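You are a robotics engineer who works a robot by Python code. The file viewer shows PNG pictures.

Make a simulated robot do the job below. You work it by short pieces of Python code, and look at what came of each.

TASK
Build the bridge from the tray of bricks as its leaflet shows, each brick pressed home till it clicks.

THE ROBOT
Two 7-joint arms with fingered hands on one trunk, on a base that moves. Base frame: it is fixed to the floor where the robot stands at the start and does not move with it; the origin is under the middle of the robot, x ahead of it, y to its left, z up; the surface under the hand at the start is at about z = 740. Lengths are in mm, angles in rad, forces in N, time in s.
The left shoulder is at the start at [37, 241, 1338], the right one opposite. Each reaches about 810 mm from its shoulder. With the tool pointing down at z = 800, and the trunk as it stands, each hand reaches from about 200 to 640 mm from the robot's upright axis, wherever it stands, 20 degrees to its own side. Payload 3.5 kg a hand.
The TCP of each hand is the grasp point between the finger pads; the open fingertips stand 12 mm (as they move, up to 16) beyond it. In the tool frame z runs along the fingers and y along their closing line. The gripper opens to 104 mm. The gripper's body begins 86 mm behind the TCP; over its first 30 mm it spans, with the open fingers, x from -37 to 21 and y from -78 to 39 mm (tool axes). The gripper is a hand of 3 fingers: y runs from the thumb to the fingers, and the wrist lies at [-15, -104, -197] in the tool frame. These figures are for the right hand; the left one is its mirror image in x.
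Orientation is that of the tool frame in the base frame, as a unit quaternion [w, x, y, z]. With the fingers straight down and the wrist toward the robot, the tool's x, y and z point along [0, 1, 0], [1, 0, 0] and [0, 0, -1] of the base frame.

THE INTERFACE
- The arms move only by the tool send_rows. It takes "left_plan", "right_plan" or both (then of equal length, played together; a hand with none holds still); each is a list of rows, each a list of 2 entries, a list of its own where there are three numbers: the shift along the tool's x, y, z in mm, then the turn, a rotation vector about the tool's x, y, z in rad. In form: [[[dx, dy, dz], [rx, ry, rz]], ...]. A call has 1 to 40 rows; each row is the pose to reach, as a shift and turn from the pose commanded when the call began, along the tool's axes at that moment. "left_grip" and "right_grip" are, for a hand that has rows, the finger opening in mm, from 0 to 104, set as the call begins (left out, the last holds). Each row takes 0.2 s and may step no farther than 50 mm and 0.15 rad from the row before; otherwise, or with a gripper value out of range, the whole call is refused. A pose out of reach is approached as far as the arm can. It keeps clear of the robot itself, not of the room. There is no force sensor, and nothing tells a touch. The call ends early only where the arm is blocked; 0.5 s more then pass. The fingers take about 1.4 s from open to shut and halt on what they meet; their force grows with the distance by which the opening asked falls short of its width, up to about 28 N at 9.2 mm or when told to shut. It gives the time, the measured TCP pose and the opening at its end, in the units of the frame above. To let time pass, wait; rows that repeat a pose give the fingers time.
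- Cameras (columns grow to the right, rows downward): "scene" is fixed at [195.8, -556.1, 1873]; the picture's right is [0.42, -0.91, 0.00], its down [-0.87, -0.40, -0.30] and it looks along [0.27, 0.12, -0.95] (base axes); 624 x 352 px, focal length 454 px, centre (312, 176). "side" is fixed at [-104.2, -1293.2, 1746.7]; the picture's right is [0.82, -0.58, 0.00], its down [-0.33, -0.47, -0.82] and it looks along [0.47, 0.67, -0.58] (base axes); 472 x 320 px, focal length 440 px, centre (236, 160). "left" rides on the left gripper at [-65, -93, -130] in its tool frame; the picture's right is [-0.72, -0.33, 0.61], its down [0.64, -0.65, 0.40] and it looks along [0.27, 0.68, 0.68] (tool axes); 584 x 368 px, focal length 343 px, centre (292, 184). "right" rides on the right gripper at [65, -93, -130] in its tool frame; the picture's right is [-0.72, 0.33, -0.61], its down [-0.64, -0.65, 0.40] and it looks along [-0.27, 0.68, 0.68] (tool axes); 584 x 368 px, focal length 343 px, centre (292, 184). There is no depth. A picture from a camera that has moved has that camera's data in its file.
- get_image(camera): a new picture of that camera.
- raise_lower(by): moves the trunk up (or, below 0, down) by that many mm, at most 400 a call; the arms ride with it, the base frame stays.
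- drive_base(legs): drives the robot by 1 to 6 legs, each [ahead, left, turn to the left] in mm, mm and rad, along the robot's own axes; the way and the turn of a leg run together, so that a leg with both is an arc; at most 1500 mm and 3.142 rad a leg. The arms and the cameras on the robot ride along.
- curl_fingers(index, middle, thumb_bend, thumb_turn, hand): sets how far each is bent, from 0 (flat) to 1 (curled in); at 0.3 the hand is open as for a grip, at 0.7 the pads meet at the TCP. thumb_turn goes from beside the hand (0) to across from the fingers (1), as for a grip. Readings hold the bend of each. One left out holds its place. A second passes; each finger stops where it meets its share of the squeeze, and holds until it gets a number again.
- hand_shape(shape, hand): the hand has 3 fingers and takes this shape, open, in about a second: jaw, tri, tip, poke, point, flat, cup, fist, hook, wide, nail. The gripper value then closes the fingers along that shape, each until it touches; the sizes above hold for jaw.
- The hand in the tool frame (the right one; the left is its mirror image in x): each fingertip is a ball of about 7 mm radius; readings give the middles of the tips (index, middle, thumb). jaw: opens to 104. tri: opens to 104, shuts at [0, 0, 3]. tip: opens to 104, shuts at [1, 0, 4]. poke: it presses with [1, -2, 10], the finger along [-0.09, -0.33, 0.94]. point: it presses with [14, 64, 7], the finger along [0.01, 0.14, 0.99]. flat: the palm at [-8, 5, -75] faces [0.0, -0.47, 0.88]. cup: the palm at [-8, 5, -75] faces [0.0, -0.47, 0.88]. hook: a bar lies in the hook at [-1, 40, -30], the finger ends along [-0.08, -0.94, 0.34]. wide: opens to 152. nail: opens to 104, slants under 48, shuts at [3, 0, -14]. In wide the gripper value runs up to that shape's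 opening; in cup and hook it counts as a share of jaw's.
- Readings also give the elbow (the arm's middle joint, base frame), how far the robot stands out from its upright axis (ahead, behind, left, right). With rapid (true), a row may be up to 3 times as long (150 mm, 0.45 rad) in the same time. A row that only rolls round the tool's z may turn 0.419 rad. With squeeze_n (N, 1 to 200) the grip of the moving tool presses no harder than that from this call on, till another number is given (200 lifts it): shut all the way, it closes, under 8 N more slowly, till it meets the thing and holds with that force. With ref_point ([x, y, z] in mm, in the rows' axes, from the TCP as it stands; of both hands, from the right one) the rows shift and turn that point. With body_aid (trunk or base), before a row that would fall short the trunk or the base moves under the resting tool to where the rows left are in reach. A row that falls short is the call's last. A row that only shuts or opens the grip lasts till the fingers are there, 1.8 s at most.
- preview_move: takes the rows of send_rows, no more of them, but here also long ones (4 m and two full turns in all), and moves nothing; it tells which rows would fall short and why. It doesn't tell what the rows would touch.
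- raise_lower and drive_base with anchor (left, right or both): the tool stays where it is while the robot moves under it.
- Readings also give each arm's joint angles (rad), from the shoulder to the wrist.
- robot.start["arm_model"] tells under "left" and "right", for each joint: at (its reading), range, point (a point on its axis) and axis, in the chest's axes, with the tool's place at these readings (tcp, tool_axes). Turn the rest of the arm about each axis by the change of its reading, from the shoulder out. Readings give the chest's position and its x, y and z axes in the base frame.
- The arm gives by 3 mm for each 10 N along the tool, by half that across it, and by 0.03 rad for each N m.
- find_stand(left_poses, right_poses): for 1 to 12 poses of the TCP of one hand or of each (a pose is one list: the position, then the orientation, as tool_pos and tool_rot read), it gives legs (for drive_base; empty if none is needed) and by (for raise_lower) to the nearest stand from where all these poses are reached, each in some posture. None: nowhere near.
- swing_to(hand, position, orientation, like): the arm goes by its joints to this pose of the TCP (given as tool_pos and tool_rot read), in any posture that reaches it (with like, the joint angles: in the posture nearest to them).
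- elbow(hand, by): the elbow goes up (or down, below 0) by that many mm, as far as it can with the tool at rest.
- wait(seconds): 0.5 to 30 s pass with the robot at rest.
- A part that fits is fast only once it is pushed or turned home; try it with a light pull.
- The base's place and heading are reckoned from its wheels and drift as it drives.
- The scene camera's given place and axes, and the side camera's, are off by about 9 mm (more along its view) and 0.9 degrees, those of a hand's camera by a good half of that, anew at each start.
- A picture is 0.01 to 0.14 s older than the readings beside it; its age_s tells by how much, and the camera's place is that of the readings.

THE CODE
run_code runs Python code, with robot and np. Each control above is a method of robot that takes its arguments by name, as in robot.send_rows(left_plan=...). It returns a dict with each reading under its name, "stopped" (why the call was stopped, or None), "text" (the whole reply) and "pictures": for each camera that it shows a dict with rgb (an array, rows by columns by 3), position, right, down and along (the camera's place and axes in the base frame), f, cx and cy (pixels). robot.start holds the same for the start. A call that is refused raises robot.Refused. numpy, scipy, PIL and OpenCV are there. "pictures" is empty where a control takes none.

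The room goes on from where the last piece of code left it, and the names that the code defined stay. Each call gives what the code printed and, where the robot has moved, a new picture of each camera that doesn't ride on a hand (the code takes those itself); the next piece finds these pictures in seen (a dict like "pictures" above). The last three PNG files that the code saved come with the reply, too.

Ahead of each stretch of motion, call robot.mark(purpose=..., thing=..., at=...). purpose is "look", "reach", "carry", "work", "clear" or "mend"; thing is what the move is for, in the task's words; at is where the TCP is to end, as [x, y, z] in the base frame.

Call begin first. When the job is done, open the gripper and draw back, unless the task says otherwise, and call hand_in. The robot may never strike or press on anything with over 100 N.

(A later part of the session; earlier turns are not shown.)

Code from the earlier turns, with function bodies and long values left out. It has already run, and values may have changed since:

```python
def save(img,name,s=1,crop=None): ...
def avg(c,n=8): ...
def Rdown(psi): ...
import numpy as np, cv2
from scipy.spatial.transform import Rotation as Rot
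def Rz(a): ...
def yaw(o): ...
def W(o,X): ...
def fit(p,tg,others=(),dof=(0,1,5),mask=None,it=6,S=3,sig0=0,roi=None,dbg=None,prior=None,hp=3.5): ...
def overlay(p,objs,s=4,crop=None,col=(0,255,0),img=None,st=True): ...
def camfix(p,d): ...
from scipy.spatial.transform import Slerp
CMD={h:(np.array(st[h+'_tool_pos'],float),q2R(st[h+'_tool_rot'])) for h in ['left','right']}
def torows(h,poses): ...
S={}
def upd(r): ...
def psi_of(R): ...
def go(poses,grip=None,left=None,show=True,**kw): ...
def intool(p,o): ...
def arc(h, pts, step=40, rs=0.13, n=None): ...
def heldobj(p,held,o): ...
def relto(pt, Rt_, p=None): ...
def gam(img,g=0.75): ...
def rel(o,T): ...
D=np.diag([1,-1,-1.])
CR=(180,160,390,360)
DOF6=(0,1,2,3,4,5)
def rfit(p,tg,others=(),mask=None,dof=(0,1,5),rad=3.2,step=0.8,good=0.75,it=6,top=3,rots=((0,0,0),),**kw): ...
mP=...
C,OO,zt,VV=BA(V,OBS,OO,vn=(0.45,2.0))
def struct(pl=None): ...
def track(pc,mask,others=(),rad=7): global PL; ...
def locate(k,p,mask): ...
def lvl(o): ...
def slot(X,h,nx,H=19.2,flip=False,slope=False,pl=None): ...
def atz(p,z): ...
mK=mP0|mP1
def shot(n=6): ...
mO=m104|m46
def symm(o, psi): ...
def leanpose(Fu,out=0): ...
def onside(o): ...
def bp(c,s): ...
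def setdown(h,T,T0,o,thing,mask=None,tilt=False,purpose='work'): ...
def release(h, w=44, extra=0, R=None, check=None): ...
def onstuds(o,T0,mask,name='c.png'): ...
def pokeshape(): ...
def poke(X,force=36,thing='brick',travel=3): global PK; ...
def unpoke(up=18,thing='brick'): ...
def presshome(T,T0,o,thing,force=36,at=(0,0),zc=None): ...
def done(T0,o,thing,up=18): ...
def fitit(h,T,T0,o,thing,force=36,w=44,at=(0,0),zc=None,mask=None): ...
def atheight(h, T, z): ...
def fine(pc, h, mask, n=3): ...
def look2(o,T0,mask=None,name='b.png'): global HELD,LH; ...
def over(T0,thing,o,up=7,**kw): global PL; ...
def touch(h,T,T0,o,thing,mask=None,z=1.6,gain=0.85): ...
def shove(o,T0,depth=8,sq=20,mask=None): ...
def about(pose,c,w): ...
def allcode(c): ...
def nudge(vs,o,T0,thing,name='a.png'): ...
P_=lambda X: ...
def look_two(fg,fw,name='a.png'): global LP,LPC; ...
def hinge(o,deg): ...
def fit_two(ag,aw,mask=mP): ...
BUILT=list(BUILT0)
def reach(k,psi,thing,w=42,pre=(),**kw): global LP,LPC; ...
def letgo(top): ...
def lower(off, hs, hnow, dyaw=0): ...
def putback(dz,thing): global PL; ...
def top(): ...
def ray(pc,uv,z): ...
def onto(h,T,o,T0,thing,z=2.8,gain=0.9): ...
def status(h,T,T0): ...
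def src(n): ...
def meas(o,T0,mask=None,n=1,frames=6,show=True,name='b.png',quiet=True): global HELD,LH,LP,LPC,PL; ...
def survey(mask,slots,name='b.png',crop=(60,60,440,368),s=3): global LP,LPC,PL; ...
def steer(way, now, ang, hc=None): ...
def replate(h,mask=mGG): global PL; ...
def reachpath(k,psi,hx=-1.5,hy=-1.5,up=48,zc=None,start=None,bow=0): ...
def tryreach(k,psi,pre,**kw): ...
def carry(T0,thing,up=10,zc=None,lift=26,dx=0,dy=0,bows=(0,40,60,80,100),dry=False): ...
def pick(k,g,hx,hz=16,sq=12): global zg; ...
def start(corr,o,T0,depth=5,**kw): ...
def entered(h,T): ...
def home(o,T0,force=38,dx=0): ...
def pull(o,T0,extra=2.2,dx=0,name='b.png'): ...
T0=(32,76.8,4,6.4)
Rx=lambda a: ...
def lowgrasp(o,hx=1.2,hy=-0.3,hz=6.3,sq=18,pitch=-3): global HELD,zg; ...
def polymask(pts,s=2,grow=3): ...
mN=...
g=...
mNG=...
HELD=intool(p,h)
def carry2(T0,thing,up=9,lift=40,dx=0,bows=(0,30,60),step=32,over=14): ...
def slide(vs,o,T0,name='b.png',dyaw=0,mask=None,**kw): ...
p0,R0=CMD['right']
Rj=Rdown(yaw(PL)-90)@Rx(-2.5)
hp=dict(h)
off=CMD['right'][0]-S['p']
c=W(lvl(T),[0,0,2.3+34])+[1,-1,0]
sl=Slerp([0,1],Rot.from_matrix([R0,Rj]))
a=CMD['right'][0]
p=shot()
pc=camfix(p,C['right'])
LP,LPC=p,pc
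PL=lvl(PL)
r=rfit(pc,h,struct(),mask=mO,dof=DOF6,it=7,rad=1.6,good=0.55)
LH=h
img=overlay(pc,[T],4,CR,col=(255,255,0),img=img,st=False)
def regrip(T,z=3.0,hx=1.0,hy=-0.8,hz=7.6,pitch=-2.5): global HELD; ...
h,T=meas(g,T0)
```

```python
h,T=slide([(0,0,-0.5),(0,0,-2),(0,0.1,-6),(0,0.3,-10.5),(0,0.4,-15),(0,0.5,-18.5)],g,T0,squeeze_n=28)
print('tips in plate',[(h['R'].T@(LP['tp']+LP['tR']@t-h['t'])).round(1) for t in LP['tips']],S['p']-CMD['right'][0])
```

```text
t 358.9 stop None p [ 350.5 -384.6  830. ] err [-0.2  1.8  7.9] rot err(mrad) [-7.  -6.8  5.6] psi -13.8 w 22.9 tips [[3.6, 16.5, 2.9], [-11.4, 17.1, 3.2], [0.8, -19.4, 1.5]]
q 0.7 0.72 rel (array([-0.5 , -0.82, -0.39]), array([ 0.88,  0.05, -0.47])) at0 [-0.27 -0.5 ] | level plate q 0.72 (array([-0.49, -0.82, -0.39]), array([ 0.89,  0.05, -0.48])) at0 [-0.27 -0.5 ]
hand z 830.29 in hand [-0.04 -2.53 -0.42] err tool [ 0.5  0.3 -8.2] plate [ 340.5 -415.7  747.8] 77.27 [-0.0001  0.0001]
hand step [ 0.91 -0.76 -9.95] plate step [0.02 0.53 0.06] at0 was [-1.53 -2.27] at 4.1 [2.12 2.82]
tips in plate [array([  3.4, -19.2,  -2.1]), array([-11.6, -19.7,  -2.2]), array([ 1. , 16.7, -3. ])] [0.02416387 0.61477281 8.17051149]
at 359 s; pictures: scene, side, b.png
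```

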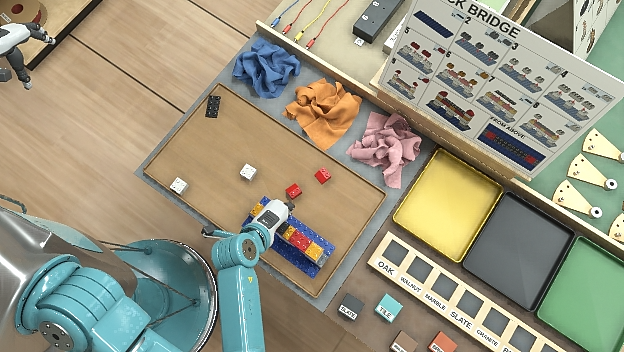

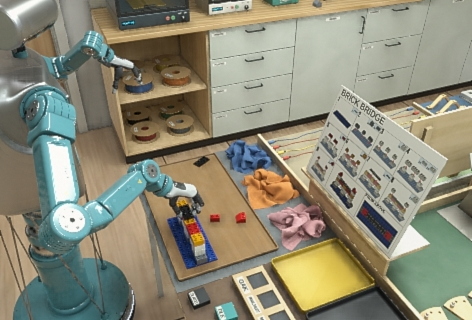

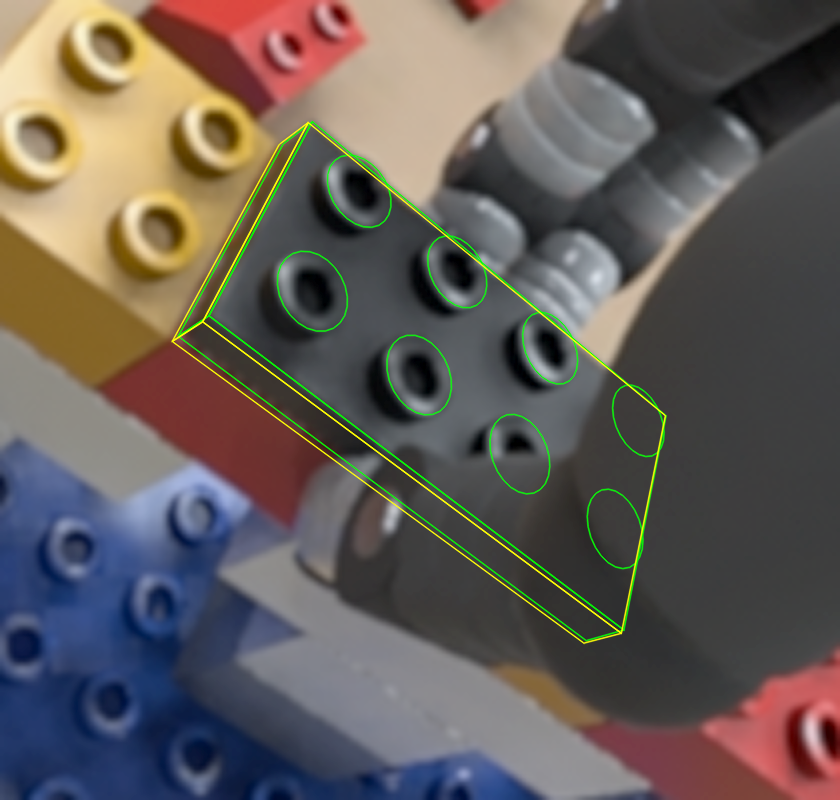

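```python
p0,R0=CMD['right']; robot.mark(purpose='work',thing='black 2x4 plate',at=(W(T,[0,0,40])).tolist())
go([(p0+[0,0,4.5],R0),(p0+[0,0,7.5],R0)],squeeze_n=14)
hs=dict(T,t=T['t']+[0,0,0.5]); shot(1)
release(hs,w=44,R=Rdown(yaw(PL)-90))
pokeshape()
def seated(T0,mask,z=0.3,name='b.png'):
    global LP,LPC,LH,PL
    p=shot(); pc=camfix(p,C['right']); LP,LPC=p,pc; T=slot(*T0); h=dict(T,t=T['t']+[0,0,z]); track(pc,mask,[h]); T=slot(*T0); h=dict(T,t=T['t']+[0,0,z])
    r=fit(pc,struct(),[h],mask=mask,dof=DOF6,it=5,prior=[3,3,1.5,0.12,0.12,1]); PL=r['o']; T=slot(*T0); h=dict(T,t=T['t']+[0,0,z])
    r=rfit(pc,h,struct(),mask=mask,dof=DOF6,it=7,rad=1.6,good=0.55); h=fine(pc,r['o'],mask); LH=h
    print('q',round(r['q'],2),rel(h,T),'at0',rel(atheight(h,T,0),T)[0][:2],'in tool',intool(p,h)[0].round(1),'err tool',(S['R'].T@(S['p']-CMD['right'][0])).round(1))
    img=overlay(pc,[h],4,CR); img=overlay(pc,[T],4,CR,col=(255,255,0),img=img,st=False); save(gam(img),name); save(gam(overlay(pc,[],4,CR)),'a.png'); return h,T
h,T=seated(T0,mK)
```

```text
t 359.8 stop None p [ 351.5 -385.9  830.5] err [0.8 0.5 0.9] rot err(mrad) [-4.7  0.   4. ] psi -13.89 w 23.0 tips [[5.9, 16.0, 4.2], [-10.6, 17.8, 2.7], [0.2, -21.4, 2.8]]
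 t 362.3 stop None p [ 340.9 -383.7  870.8] err [-2.   0.8  0.7] rot err(mrad) [-2.5  3.1  1.2] psi -12.66 w 44.1 tips [[6.2, 29.0, 3.5], [-10.9, 28.8, 2.9], [0.3, -30.6, 3.2]]
poke tip [2.1, 3.2, 4.3]
plate hough 0.47 (np.float64(0.0), np.float64(0.3), 0.0, 31) q 0.73 [ 340.4 -415.5  747.4] 77.35 [0.001 0.001 1.   ]
q 0.78 (array([-0.03, -0.4 , -0.08]), array([ 1.19, -0.87, -0.05])) at0 [ 0.   -0.35] in tool [ 1.5  6.  39.1] err tool [-0.2 -1.2  0.4]
at 364 s; pictures: scene, side, b.png, a.png
```

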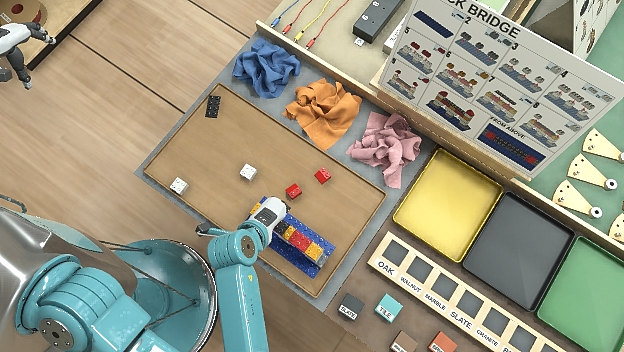

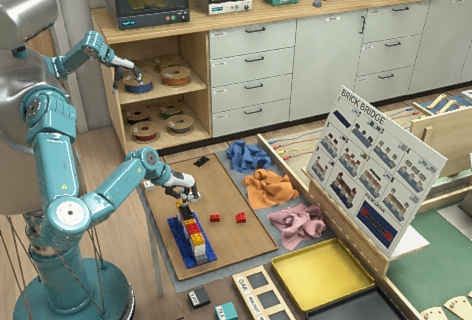

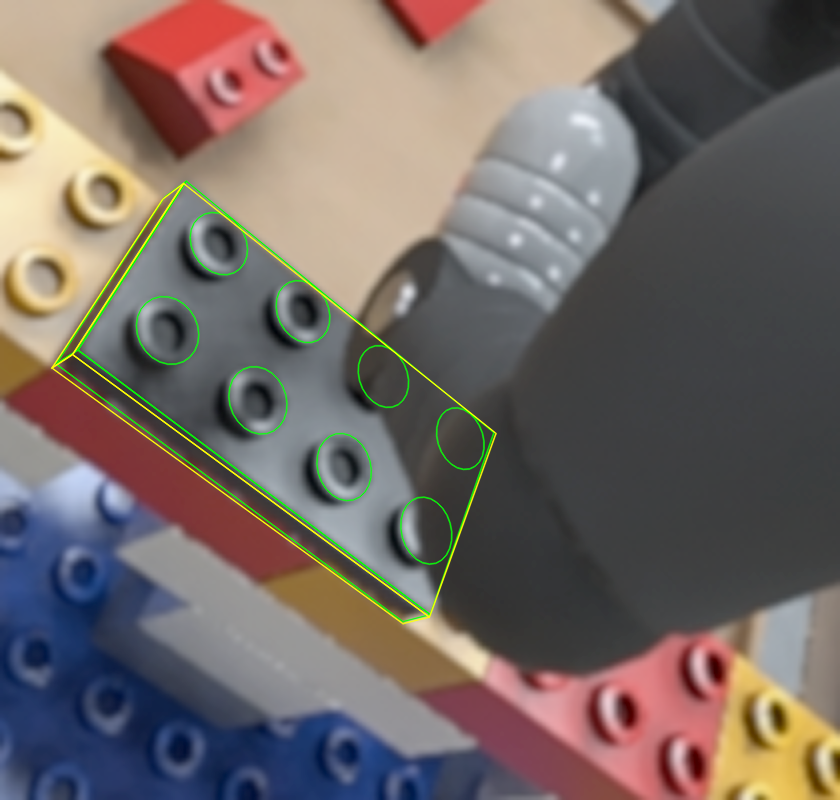

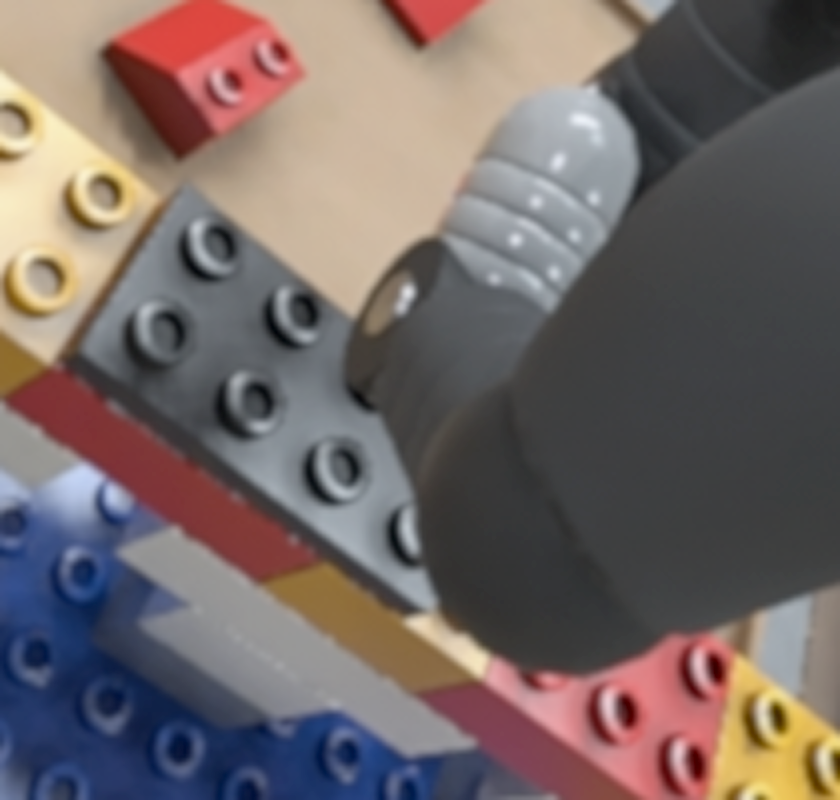

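```python
poke(W(T,[0.5,0.3,6.4+0.4+7]),force=45,thing='black 2x4 plate',travel=0)
h,T=seated(T0,mP,z=0); print('finger off centre',(np.array(S['right_fingertips'][0])-intool(LP,h)[0])[:2].round(1))
```

```text
t 365.8 stop None p [ 354.6 -387.1  842.4] err [ 4.2  0.6 13.1] rot err(mrad) [ -1.9 -16.9   6.9] psi -12.34 w 0.0 tips [[4.1, -8.2, 0.9], [-9.4, -4.8, -47.4], [6.7, -4.2, -41.0]]
press force about 44 N
plate hough 0.47 (np.float64(-0.3), np.float64(1.3), 0.0, 25) q 0.72 [ 340.3 -414.2  747.1] 77.5 [0.003 0.001 1.   ]
q 0.69 (array([ 0.11, -0.52, -0.81]), array([ 0.58, -0.14,  0.06])) at0 [0.49 0.01] in tool [ 2.4 -6.7 14. ] err tool [  1.4   3.1 -14.4]
finger off centre [ 1.7 -1.5]
at 366 s; pictures: scene, side, b.png, a.png
```

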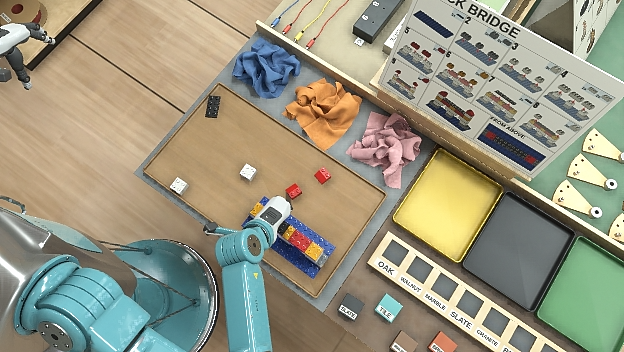

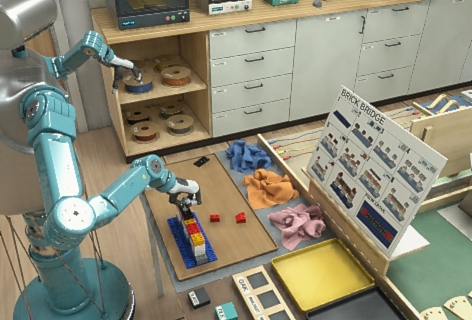

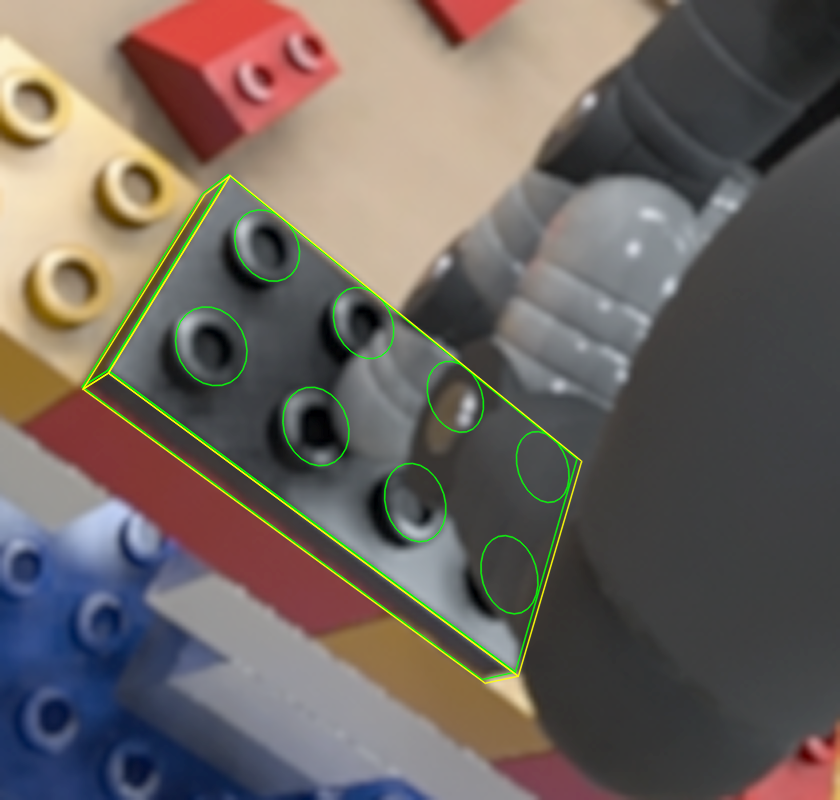

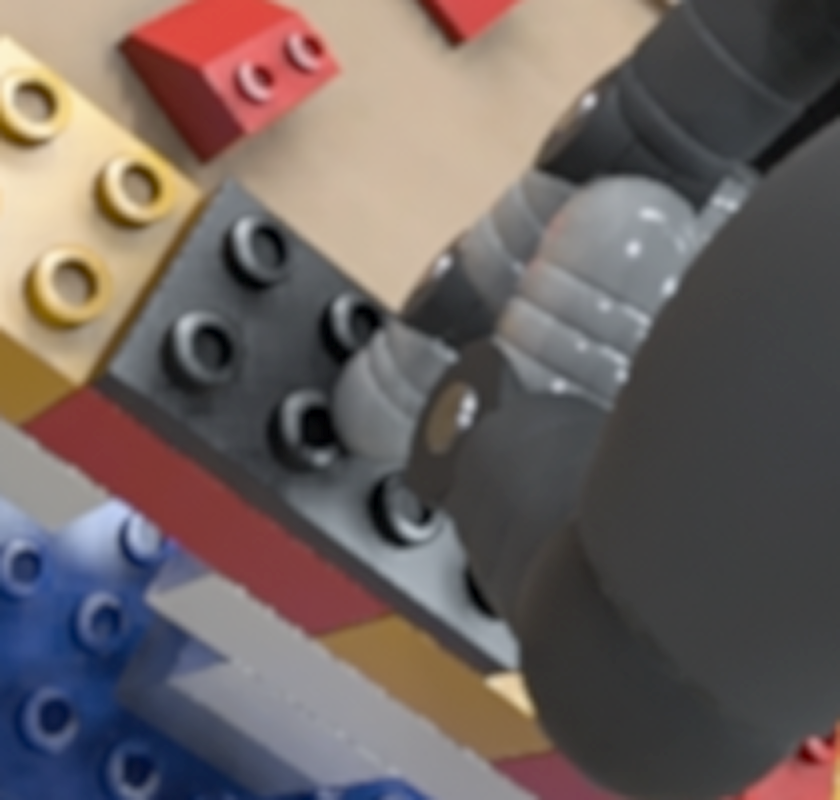

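```python
def liftfinger(thing,up=42):
    p0,R0=CMD['right']; e=S['p'][2]-p0[2]; k=(e+3.8)/18.2
    robot.mark(purpose='clear',thing=thing,at=(p0+R0@[1.5,-8,-up]).tolist())
    go([(p0+R0@np.array(v,float),R0) for v in [(0,-0.5,-5*k),(0.4,-2.2,-9.5*k),(0.8,-4.5,-14*k),(1.3,-7,-18.5*k),(1.5,-8.5,-18.5*k-6),(1.5,-8.5,-up)]])
liftfinger('black 2x4 plate')
h,T=seated(T0,mK,z=0)
```

```text
t 367.5 stop None p [ 342.7 -383.   871.4] err [0.3 1.4 0.1] rot err(mrad) [-2.8  0.3  4. ] psi -12.5 w 0.0 tips [[2.5, 2.2, 4.1], [-9.4, -4.8, -47.4], [5.9, -3.2, -40.6]]
plate hough 0.46 (np.float64(6.9), np.float64(-0.3), -1.5, 30) q 0.69 [ 345.9 -414.7  747.4] 75.95 [0. 0. 1.]
q 0.81 (array([ 0.16, -0.26, -0.02]), array([-0.17, -0.56,  0.32])) at0 [ 0.17 -0.25] in tool [ 0.3 10.9 40.7] err tool [ 2.9 -0.   0. ]
at 367 s; pictures: scene, side, b.png, a.png
```

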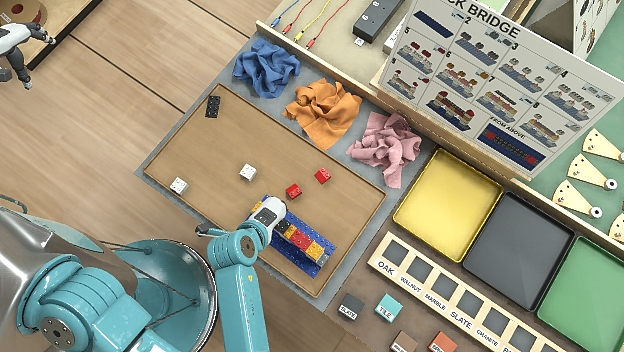

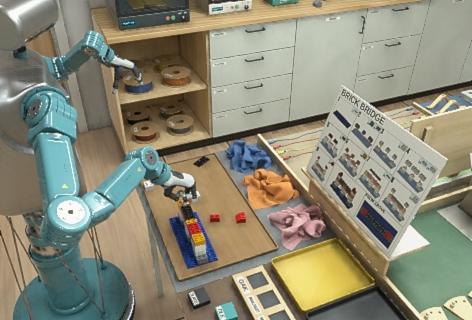

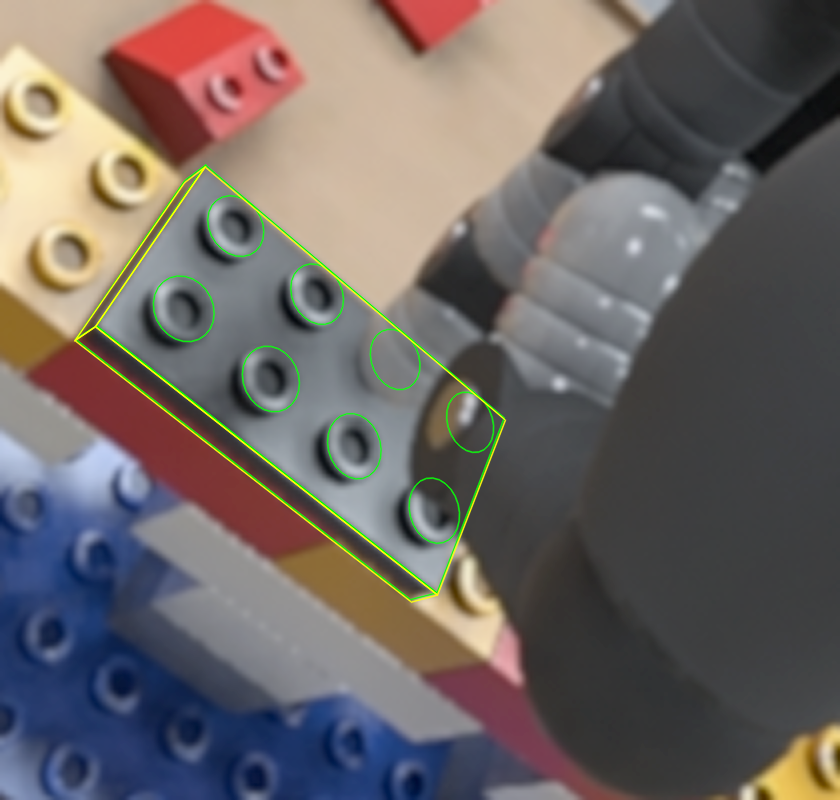

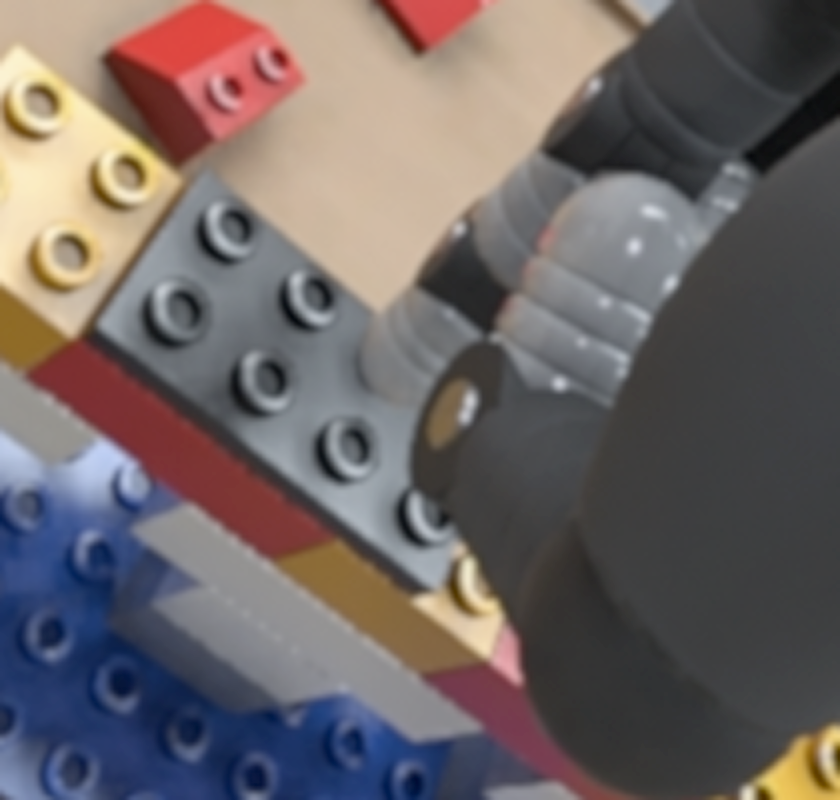

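```python
BUILT.append(T0); PL=lvl(PL); PL['t'][2]=zt
def tool_pt(uv,x):
    d=LPC['along']+LPC['right']*(uv[0]-LPC['cx'])/LPC['f']+LPC['down']*(uv[1]-LPC['cy'])/LPC['f']; d=LP['tR'].T@d; o=LP['tR'].T@(LPC['position']-LP['tp']); return (o+d*(x-o[0])/d[0]).round(1)
print('thumb joint',tool_pt((265.5,325.5),11),'index dip',tool_pt((319.5,179.5),9),'index pip',tool_pt((352,142),10),'middle knuckle',tool_pt((342,232),-2))
q=avg('scene',6); q['cam']='scene'; qc=camfix(q,C['scene'])
r=rfit(qc,OO['k4a'],[],dof=(0,1,5),rad=9,step=1.5,good=0.9,it=6); ks=r['o']
save(gam(overlay(qc,[ks],10,(180,75,250,135),st=False)),'a.png')
for psi in (-73,107):
    Rg=Rdown(psi); tgt=np.r_[OO['k4a']['t'][:2],zt]-Rg@[1.8,-0.3,-7.5]
    mid=(atz((CMD['right'][0]+tgt)/2,860),Slerp([0,1],Rot.from_matrix([CMD['right'][1],Rg]))(0.5).as_matrix())
    pv=robot.preview_move(right_plan=torows('right',arc('right',[mid,(tgt+[0,0,35],Rg),(tgt,Rg)]))); print(psi,pv['text'].split('\n')[0][:400])
```

```text
thumb joint [ 11.  -48.3 -26. ] index dip [  9.   36.8 -17.5] index pip [ 10.   53.2 -37.6] middle knuckle [ -2.    1.1 -35. ]
-73 every row is in reach
107 right hand would fall short: row 18, 19 (row 18: the arm is stretched; short by 15.0 mm and 0.105 rad; the last pose is in reach with the trunk moved by -150.0 mm; with body_aid the robot looks for a place from which the rows are in reach)
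at 367 s; pictures: scene, side, a.png
```

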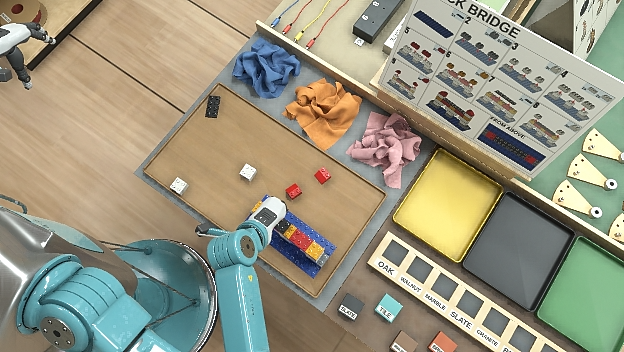

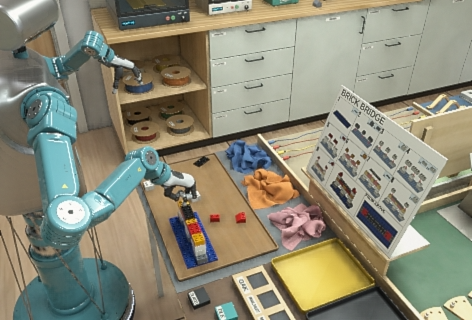

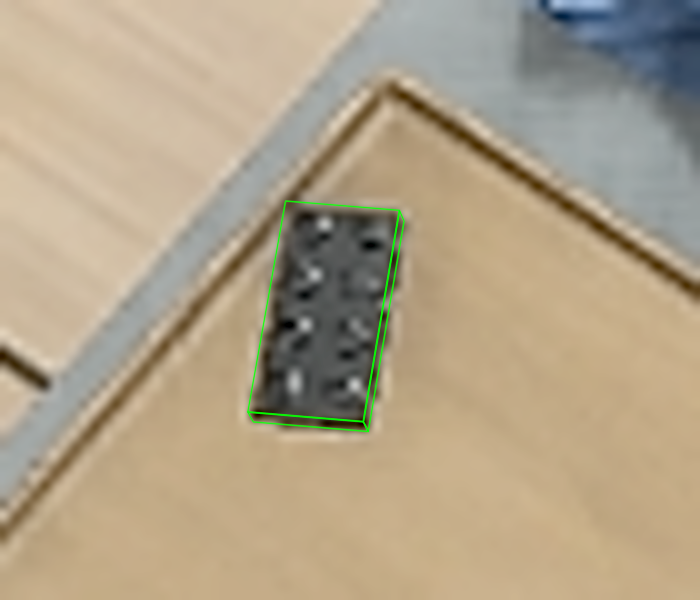

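```python
OO['k4a']=symm(OO['k4a'],-73)
path,tgt,Rg=reachpath('k4a',-73,hx=2.4,hy=2.2,up=42,zc=872)
pv=robot.preview_move(right_plan=torows('right',path+[(atz(tgt,zt+15),Rg)]))['text']; assert pv.startswith('every row'),pv
robot.mark(purpose='reach',thing='black 2x4 plate',at=atz(tgt,zt+17).tolist())
go(path)
p=shot(4); pc=camfix(p,C['right']); LP,LPC=p,pc
mPK=np.maximum(mP,mK)
for i in range(2):
    g=locate('k4a',p,mPK); OO['k4a']=g
save(gam(overlay(pc,[g],2)),'a.png')
```

```text
t 370.8 stop None p [576.6 -82.4 790.3] err [-0.8  0.1  0.6] rot err(mrad) [-4.3  1.4 -1.6] psi -73.09 w 0.0 tips [[2.1, 1.2, 2.7], [-9.4, -4.8, -47.4], [5.9, -3.2, -40.6]]
k4a hough 0.46 (np.float64(5.6), np.float64(5.0), 1.0, 6) q 0.57 [586.1 -79.7 747.2] 17.3
k4a hough 0.46 (np.float64(-0.3), np.float64(0.7), 1.0, 7) q 0.57 [586.1 -79.8 747.2] 17.3
at 371 s; pictures: scene, side, a.png
```

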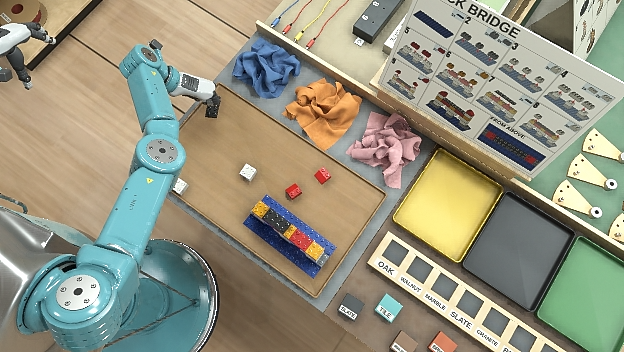

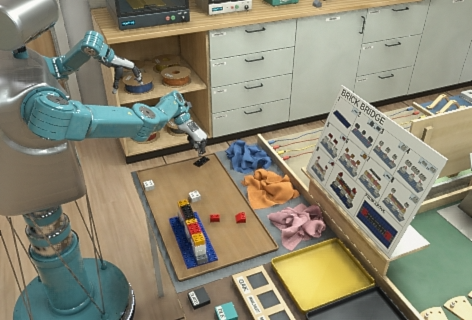

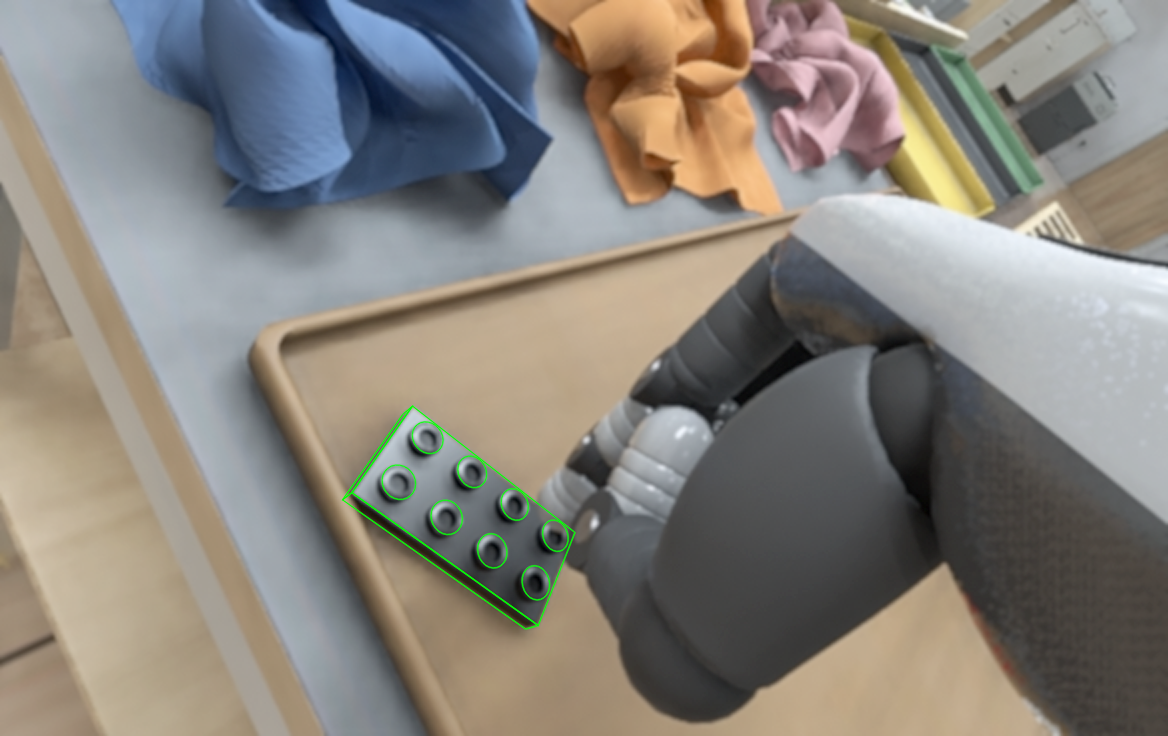

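```python
Rg=Rdown(psi_of(CMD['right'][1])); pt=g['t']-Rg@[2.1,0.8,15.0]; p1_,R1_=relto(pt,Rg); R1_=CMD['right'][1]; dz=CMD['right'][0][2]-p1_[2]; dv=np.array([-12,-38,0.])
rows=[(p1_+[0,0,dz*0.6],R1_),(p1_+[0,0,6],R1_),(p1_+[0,0,2],R1_),(p1_,R1_)]+[(p1_+dv*s,R1_) for s in (0.1,0.35,0.65,0.9,1)]+[(p1_+dv+[0,0,5],R1_),(p1_+dv+[0,0,17],R1_)]
robot.mark(purpose='work',thing='black 2x4 plate',at=(p1_+dv).tolist())
go(rows)
r=robot.hand_shape(shape='nail',hand='right'); upd(r)
go([CMD['right']],grip=42)
p=shot(4); pc=camfix(p,C['right']); LP,LPC=p,pc
OO['k4a']=dict(g,t=g['t']+dv)
for i in range(2):
    g=locate('k4a',p,mN); OO['k4a']=g
print(intool(p,g)[0]); save(gam(overlay(pc,[g],2)),'a.png')
```

```text
t 373.5 stop None p [ 574.5 -117.4  778.4] err [ 0.4  1.3 -0.9] rot err(mrad) [-4.  -0.6 -1.6] psi -73.09 w 0.0 tips [[2.1, 1.2, 2.7], [-9.4, -4.8, -47.4], [5.9, -3.2, -40.6]]
 t 375.9 stop None p [ 573.7 -116.7  779.8] err [-0.4  2.   0.5] rot err(mrad) [-4.3  1.4  0.4] psi -72.98 w 43.1 tips [[0.3, 29.3, -14.3], [-9.1, -4.3, -48.0], [1.0, -29.2, -15.3]]
k4a hough 0.23 (np.float64(1.6), np.float64(5.0), 6.0, 6) q 0.59 [ 576.  -115.9  747.5] 28.8
k4a hough 0.47 (np.float64(0.0), np.float64(0.0), 0.0, 6) q 0.59 [ 576.  -115.9  747.6] 28.8
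[ 3.72854736 -0.08229651 32.29454655]
at 376 s; pictures: scene, side, a.png
```

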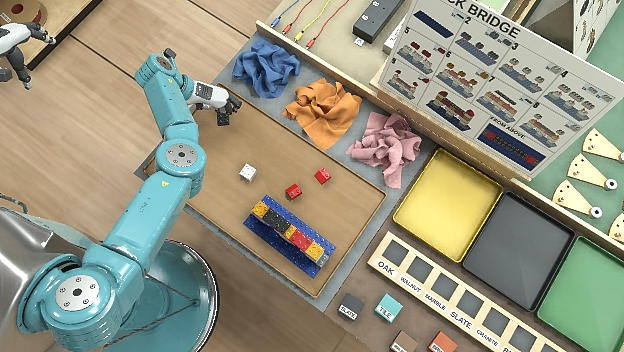

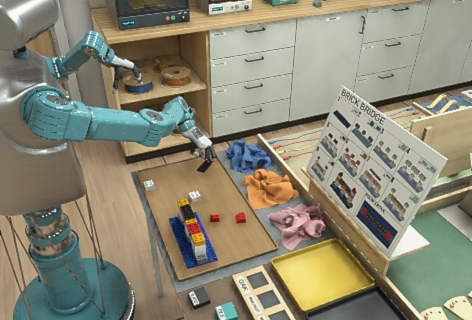

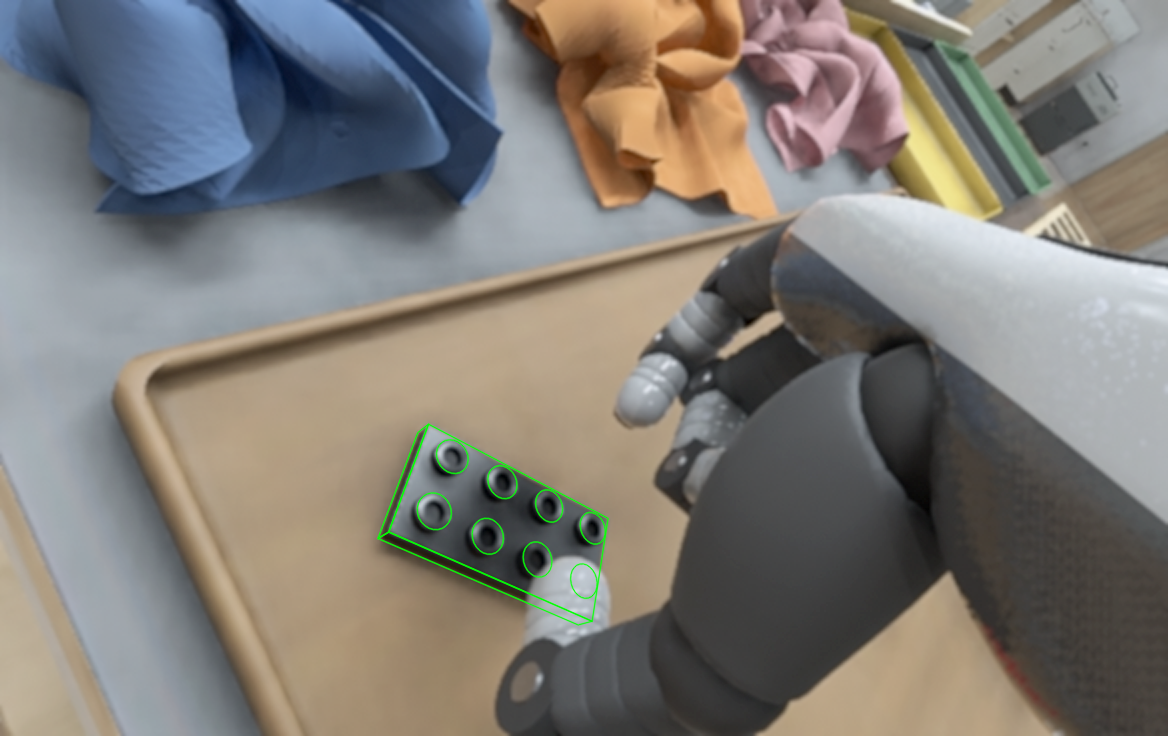

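```python
psi=yaw(g)-90; Rg=Rdown(psi); pt=g['t']-Rg@[1.2,-0.5,-7.9]; p1_,R1_=relto(pt,Rg); R1_=Rdown(psi_of(R1_)); p0,R0=CMD['right']; dz=p0[2]-p1_[2]
rows=[(p1_+[0,0,dz*0.75],Slerp([0,1],Rot.from_matrix([R0,R1_]))(0.55).as_matrix()),(p1_+[0,0,dz*0.48],R1_),(p1_+[0,0,dz*0.22],R1_),(p1_+[0,0,3.5],R1_),(p1_+[0,0,1],R1_),(p1_,R1_)]
pv=robot.preview_move(right_plan=torows('right',rows))['text']; assert pv.startswith('every row'),pv
robot.mark(purpose='reach',thing='black 2x4 plate',at=p1_.tolist())
go(rows)
p=shot(4); pc=camfix(p,C['right']); r=rfit(pc,g,[],mask=mN,dof=(0,1,2,5),good=0.5); print(r['q'],intool(p,r['o'])[0],S['p']-CMD['right'][0])
zb=intool(p,r['o'])[0][2]
if zb>-4.8: go([(CMD['right'][0]-[0,0,zb+6],R1_)])
go([CMD['right']],grip=0,squeeze_n=5)
p=shot(4); pc=camfix(p,C['right']); r=rfit(pc,r['o'],[],mask=mNG,dof=DOF6,good=0.45); h=r['o']; HELD=intool(p,h); print(r['q'],HELD[0],S['p']-CMD['right'][0])
print('tips in plate',[(h['R'].T@(p['tp']+p['tR']@t-h['t'])).round(1) for t in p['tips']])
assert 23<S['right_grip_width']<31
T0=(-32,76.8,4,6.4)
robot.mark(purpose='carry',thing='black 2x4 plate',at=(W(lvl(PL),[-32,0,6.4+76.8-6])).tolist())
p0,R0=CMD['right']; go([(p0+[0,0,4],R0),(p0+[0,0,12],R0)])
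p=shot(4); pc=camfix(p,C['right'])
r=rfit(pc,heldobj(p,HELD,g),[],mask=mNG,dof=DOF6,good=0.5); h=r['o']; HELD=intool(p,h); print(r['q'],HELD[0],np.degrees(Rot.from_matrix(HELD[1]@D).as_rotvec()).round(1),h['t'][2]-zt)
save(gam(overlay(pc,[h],4,(200,130,420,340))),'a.png')
```

```text
t 377.5 stop None p [ 576.3 -118.7  740. ] err [-0.6  0.1  0.9] rot err(mrad) [-2.4  1.4 -3.1] psi -61.29 w 41.9 tips [[0.6, 28.9, -13.6], [-9.2, -3.8, -47.2], [1.0, -29.2, -15.3]]
0.578239948884999 [ 1.6378802  -1.03712303 -7.25807222] [-1.73626823  1.55436398  0.95789747]
 t 378.8 stop None p [ 576.3 -118.5  739.7] err [-0.6  0.3  0.6] rot err(mrad) [-2.4  1.4  7.1] psi -60.71 w 28.4 tips [[1.7, 19.9, -13.6], [-9.1, -3.7, -48.9], [2.1, -21.3, -15.2]]
0.56201685803891 [ 1.44232718 -0.89677967 -7.60758767] [-1.53332882  0.33495387  0.62406515]
tips in plate [array([  0.2, -20.9,   5.8]), array([-10.9,   2.4,  41.2]), array([ 0.6, 20.3,  7.8])]
 t 379.6 stop None p [ 575.  -118.5  750.6] err [-1.9  0.3 -0.5] rot err(mrad) [-2.4  1.4  7.6] psi -60.68 w 27.2 tips [[2.6, 20.2, -13.7], [-9.6, -4.0, -55.8], [2.1, -21.3, -15.2]]
0.5374597502009433 [ 1.64955512 -0.79636715 -6.87811751] [-1.8 -4.2 -0.5] 10.317413640339169
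at 380 s; pictures: scene, side, a.png
```

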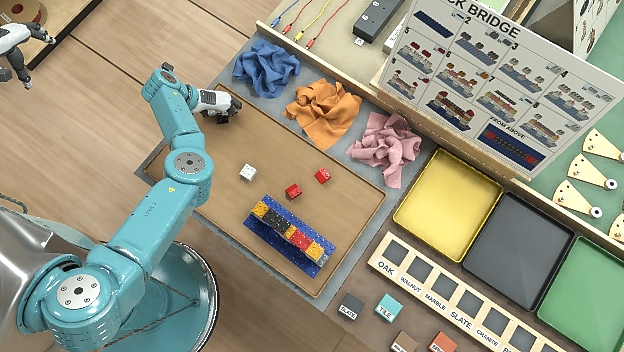

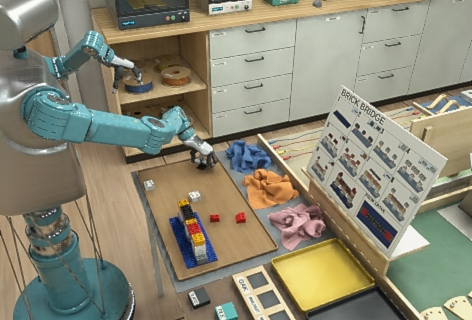

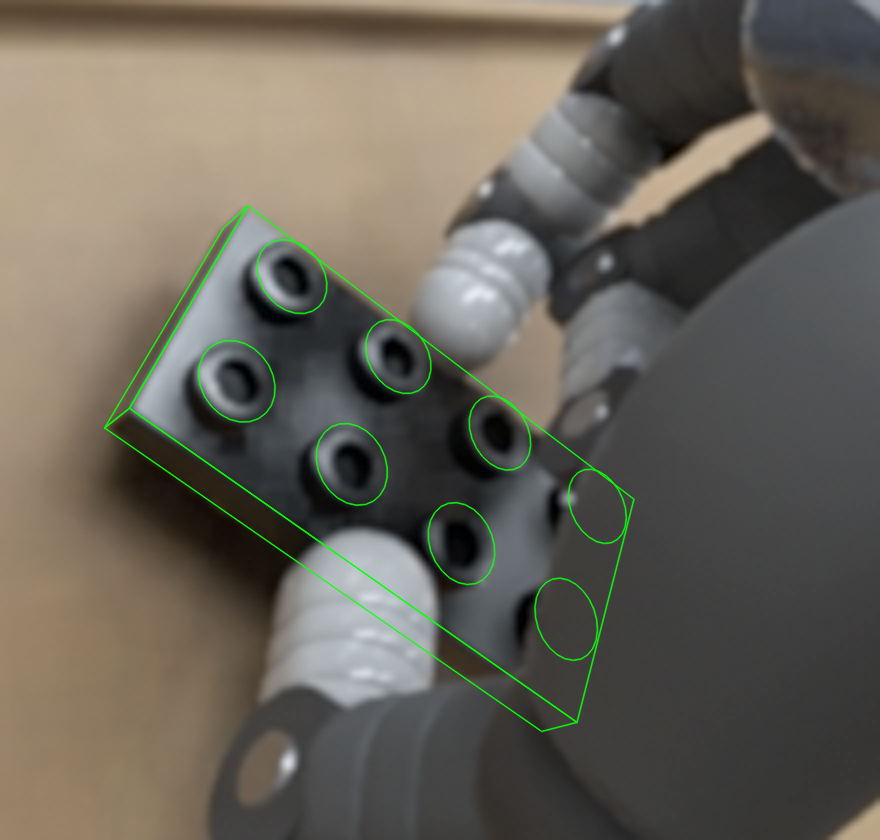

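```python
OO.pop('k4a')
carry2(T0,'black 2x4 plate',up=10.5,dx=-3,step=36)
h,T=meas(g,T0,mask=mNG); print(np.degrees(Rot.from_matrix(HELD[1]@D).as_rotvec()).round(1))
```

```text
bow 0 zc 850.6127425795626 rows 15
 t 383.1 stop None p [ 336.3 -449.9  832.9] err [-1.3  0.  -1.5] rot err(mrad) [-2.2  3.6  4.3] psi -14.24 w 26.7 tips [[2.6, 20.2, -13.7], [-9.6, -4.0, -55.8], [2.1, -21.3, -15.2]]
q 0.66 0.74 rel (array([-1.04,  1.8 ,  8.68]), array([0.57, 7.48, 0.83])) at0 [-4.92 -4.28] | level plate q 0.73 (array([-1.06,  1.41,  8.24]), array([0.84, 7.34, 0.97])) at0 [-4.69 -4.3 ]
hand z 832.72 in hand [ 1.07 -1.23 -4.99] err tool [-0.  -1.9  1.7] plate [ 344.2 -416.4  746. ] 76.09 [0.0023 0.0049]
[ -1.  -11.4  -1.1]
at 383 s; pictures: scene, side, b.png
```

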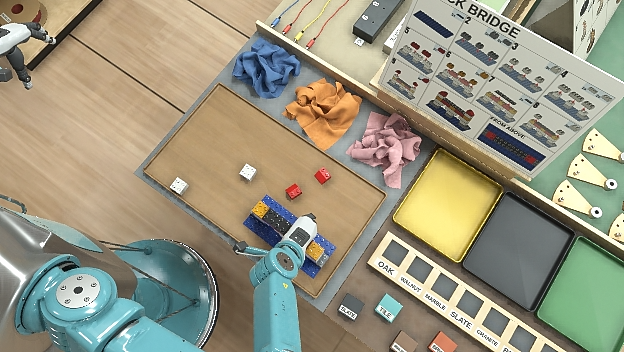

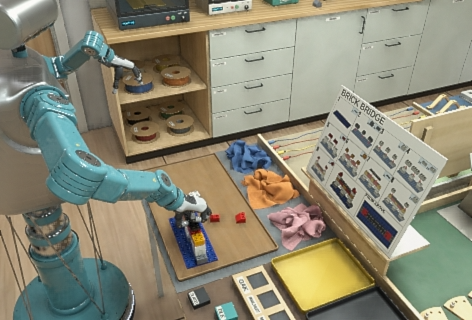

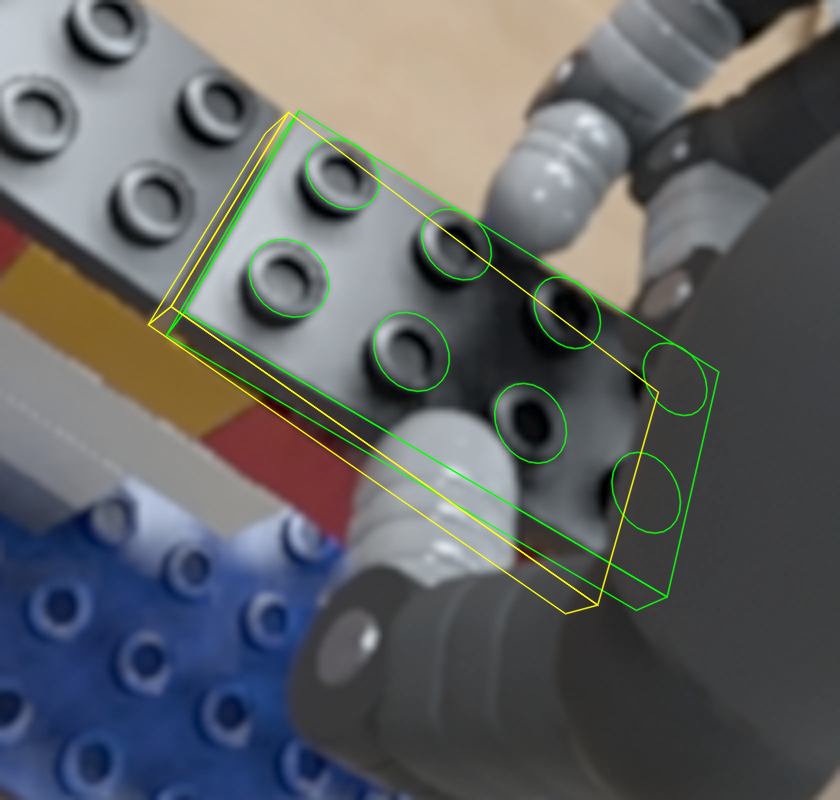

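```python
robot.mark(purpose='work',thing='black 2x4 plate',at=(S['p']-Rz(yaw(PL))@[-0.75,2.3,9.3]).tolist())
now=np.array([-0.75,2.3,9.3]); ang=np.array([0.6,7.4,0.85])
go(steer([(-0.8,0.8,9.0,6.2,0.3),(-0.7,0.15,7.6,5,0),(-0.4,0.1,5.9,4,0),(0.1,0.1,4.5,3.5,0),(0.3,0.1,3.4,3.5,0)],now,ang))
h,T=meas(g,T0,mask=mNG); print(rel(atheight(h,T,4.1),T)[0],np.degrees(Rot.from_matrix(HELD[1]@D).as_rotvec()).round(1))
```

```text
t 384.4 stop None p [ 339.7 -448.   829.5] err [-0.4  1.1  1. ] rot err(mrad) [-2.9 -1.7  4.2] psi -14.99 w 26.5 tips [[2.6, 20.2, -13.7], [-9.9, -3.5, -57.4], [2.1, -21.3, -15.2]]
q 0.69 0.74 rel (array([ 0.11, -1.39,  4.26]), array([ 1.08,  0.22, -1.04])) at0 [-1.51 -4.35] | level plate q 0.73 (array([ 0.14, -1.76,  3.71]), array([ 1.38,  0.04, -0.9 ])) at0 [-1.24 -4.31]
hand z 829.84 in hand [ 1.43 -1.31 -4.75] err tool [-0.4 -0.8 -1.4] plate [ 344.2 -416.8  747.4] 76.14 [0.0032 0.0052]
[ 0.05 -1.5   4.1 ] [ 0.3 -8.1 -0.1]
at 384 s; pictures: scene, side, b.png
```

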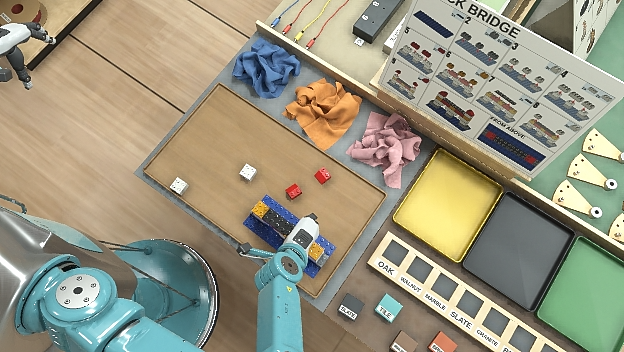

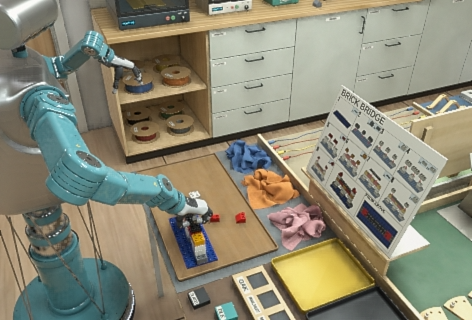

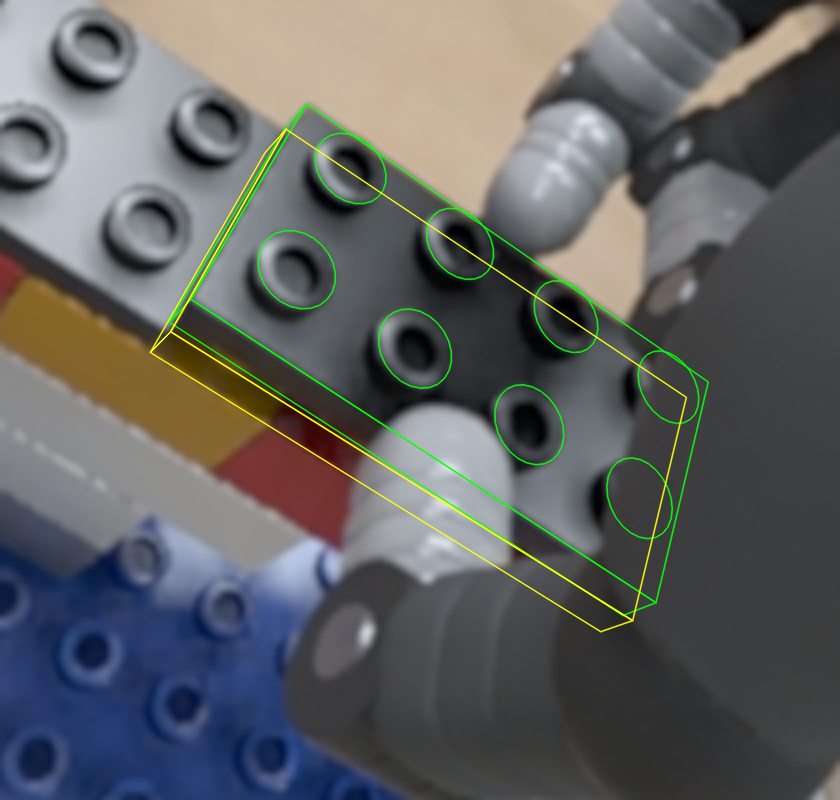

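```python
h,T=slide([(0,0.7,0.3),(0,1.35,0.1)],g,T0,mask=mNG,dyaw=0.9)
```

```text
t 385.0 stop None p [ 338.9 -448.   829.5] err [0.1 0.8 0.9] rot err(mrad) [-3.  -2.9  4.1] psi -14.1 w 26.6 tips [[2.6, 20.2, -13.7], [-9.9, -3.5, -57.4], [2.1, -21.3, -15.2]]
q 0.68 0.74 rel (array([ 0.28, -0.77,  4.11]), array([ 0.93,  0.29, -0.53])) at0 [-1.24 -3.68] | level plate q 0.73 (array([ 0.39, -1.12,  3.66]), array([ 1.33,  0.24, -0.47])) at0 [-0.96 -3.67]
hand z 829.58 in hand [ 1.4  -1.07 -4.74] err tool [-0.1 -0.3 -1. ] plate [ 344.  -416.9  747.2] 76.15 [0.0008 0.0069]
hand step [ 0.27  0.85 -0.25] plate step [-0.14  0.16 -0.2 ] at0 was [-1.51 -4.35] at 4.1 [ 0.28 -0.78]
at 385 s; pictures: scene, side, b.png
```

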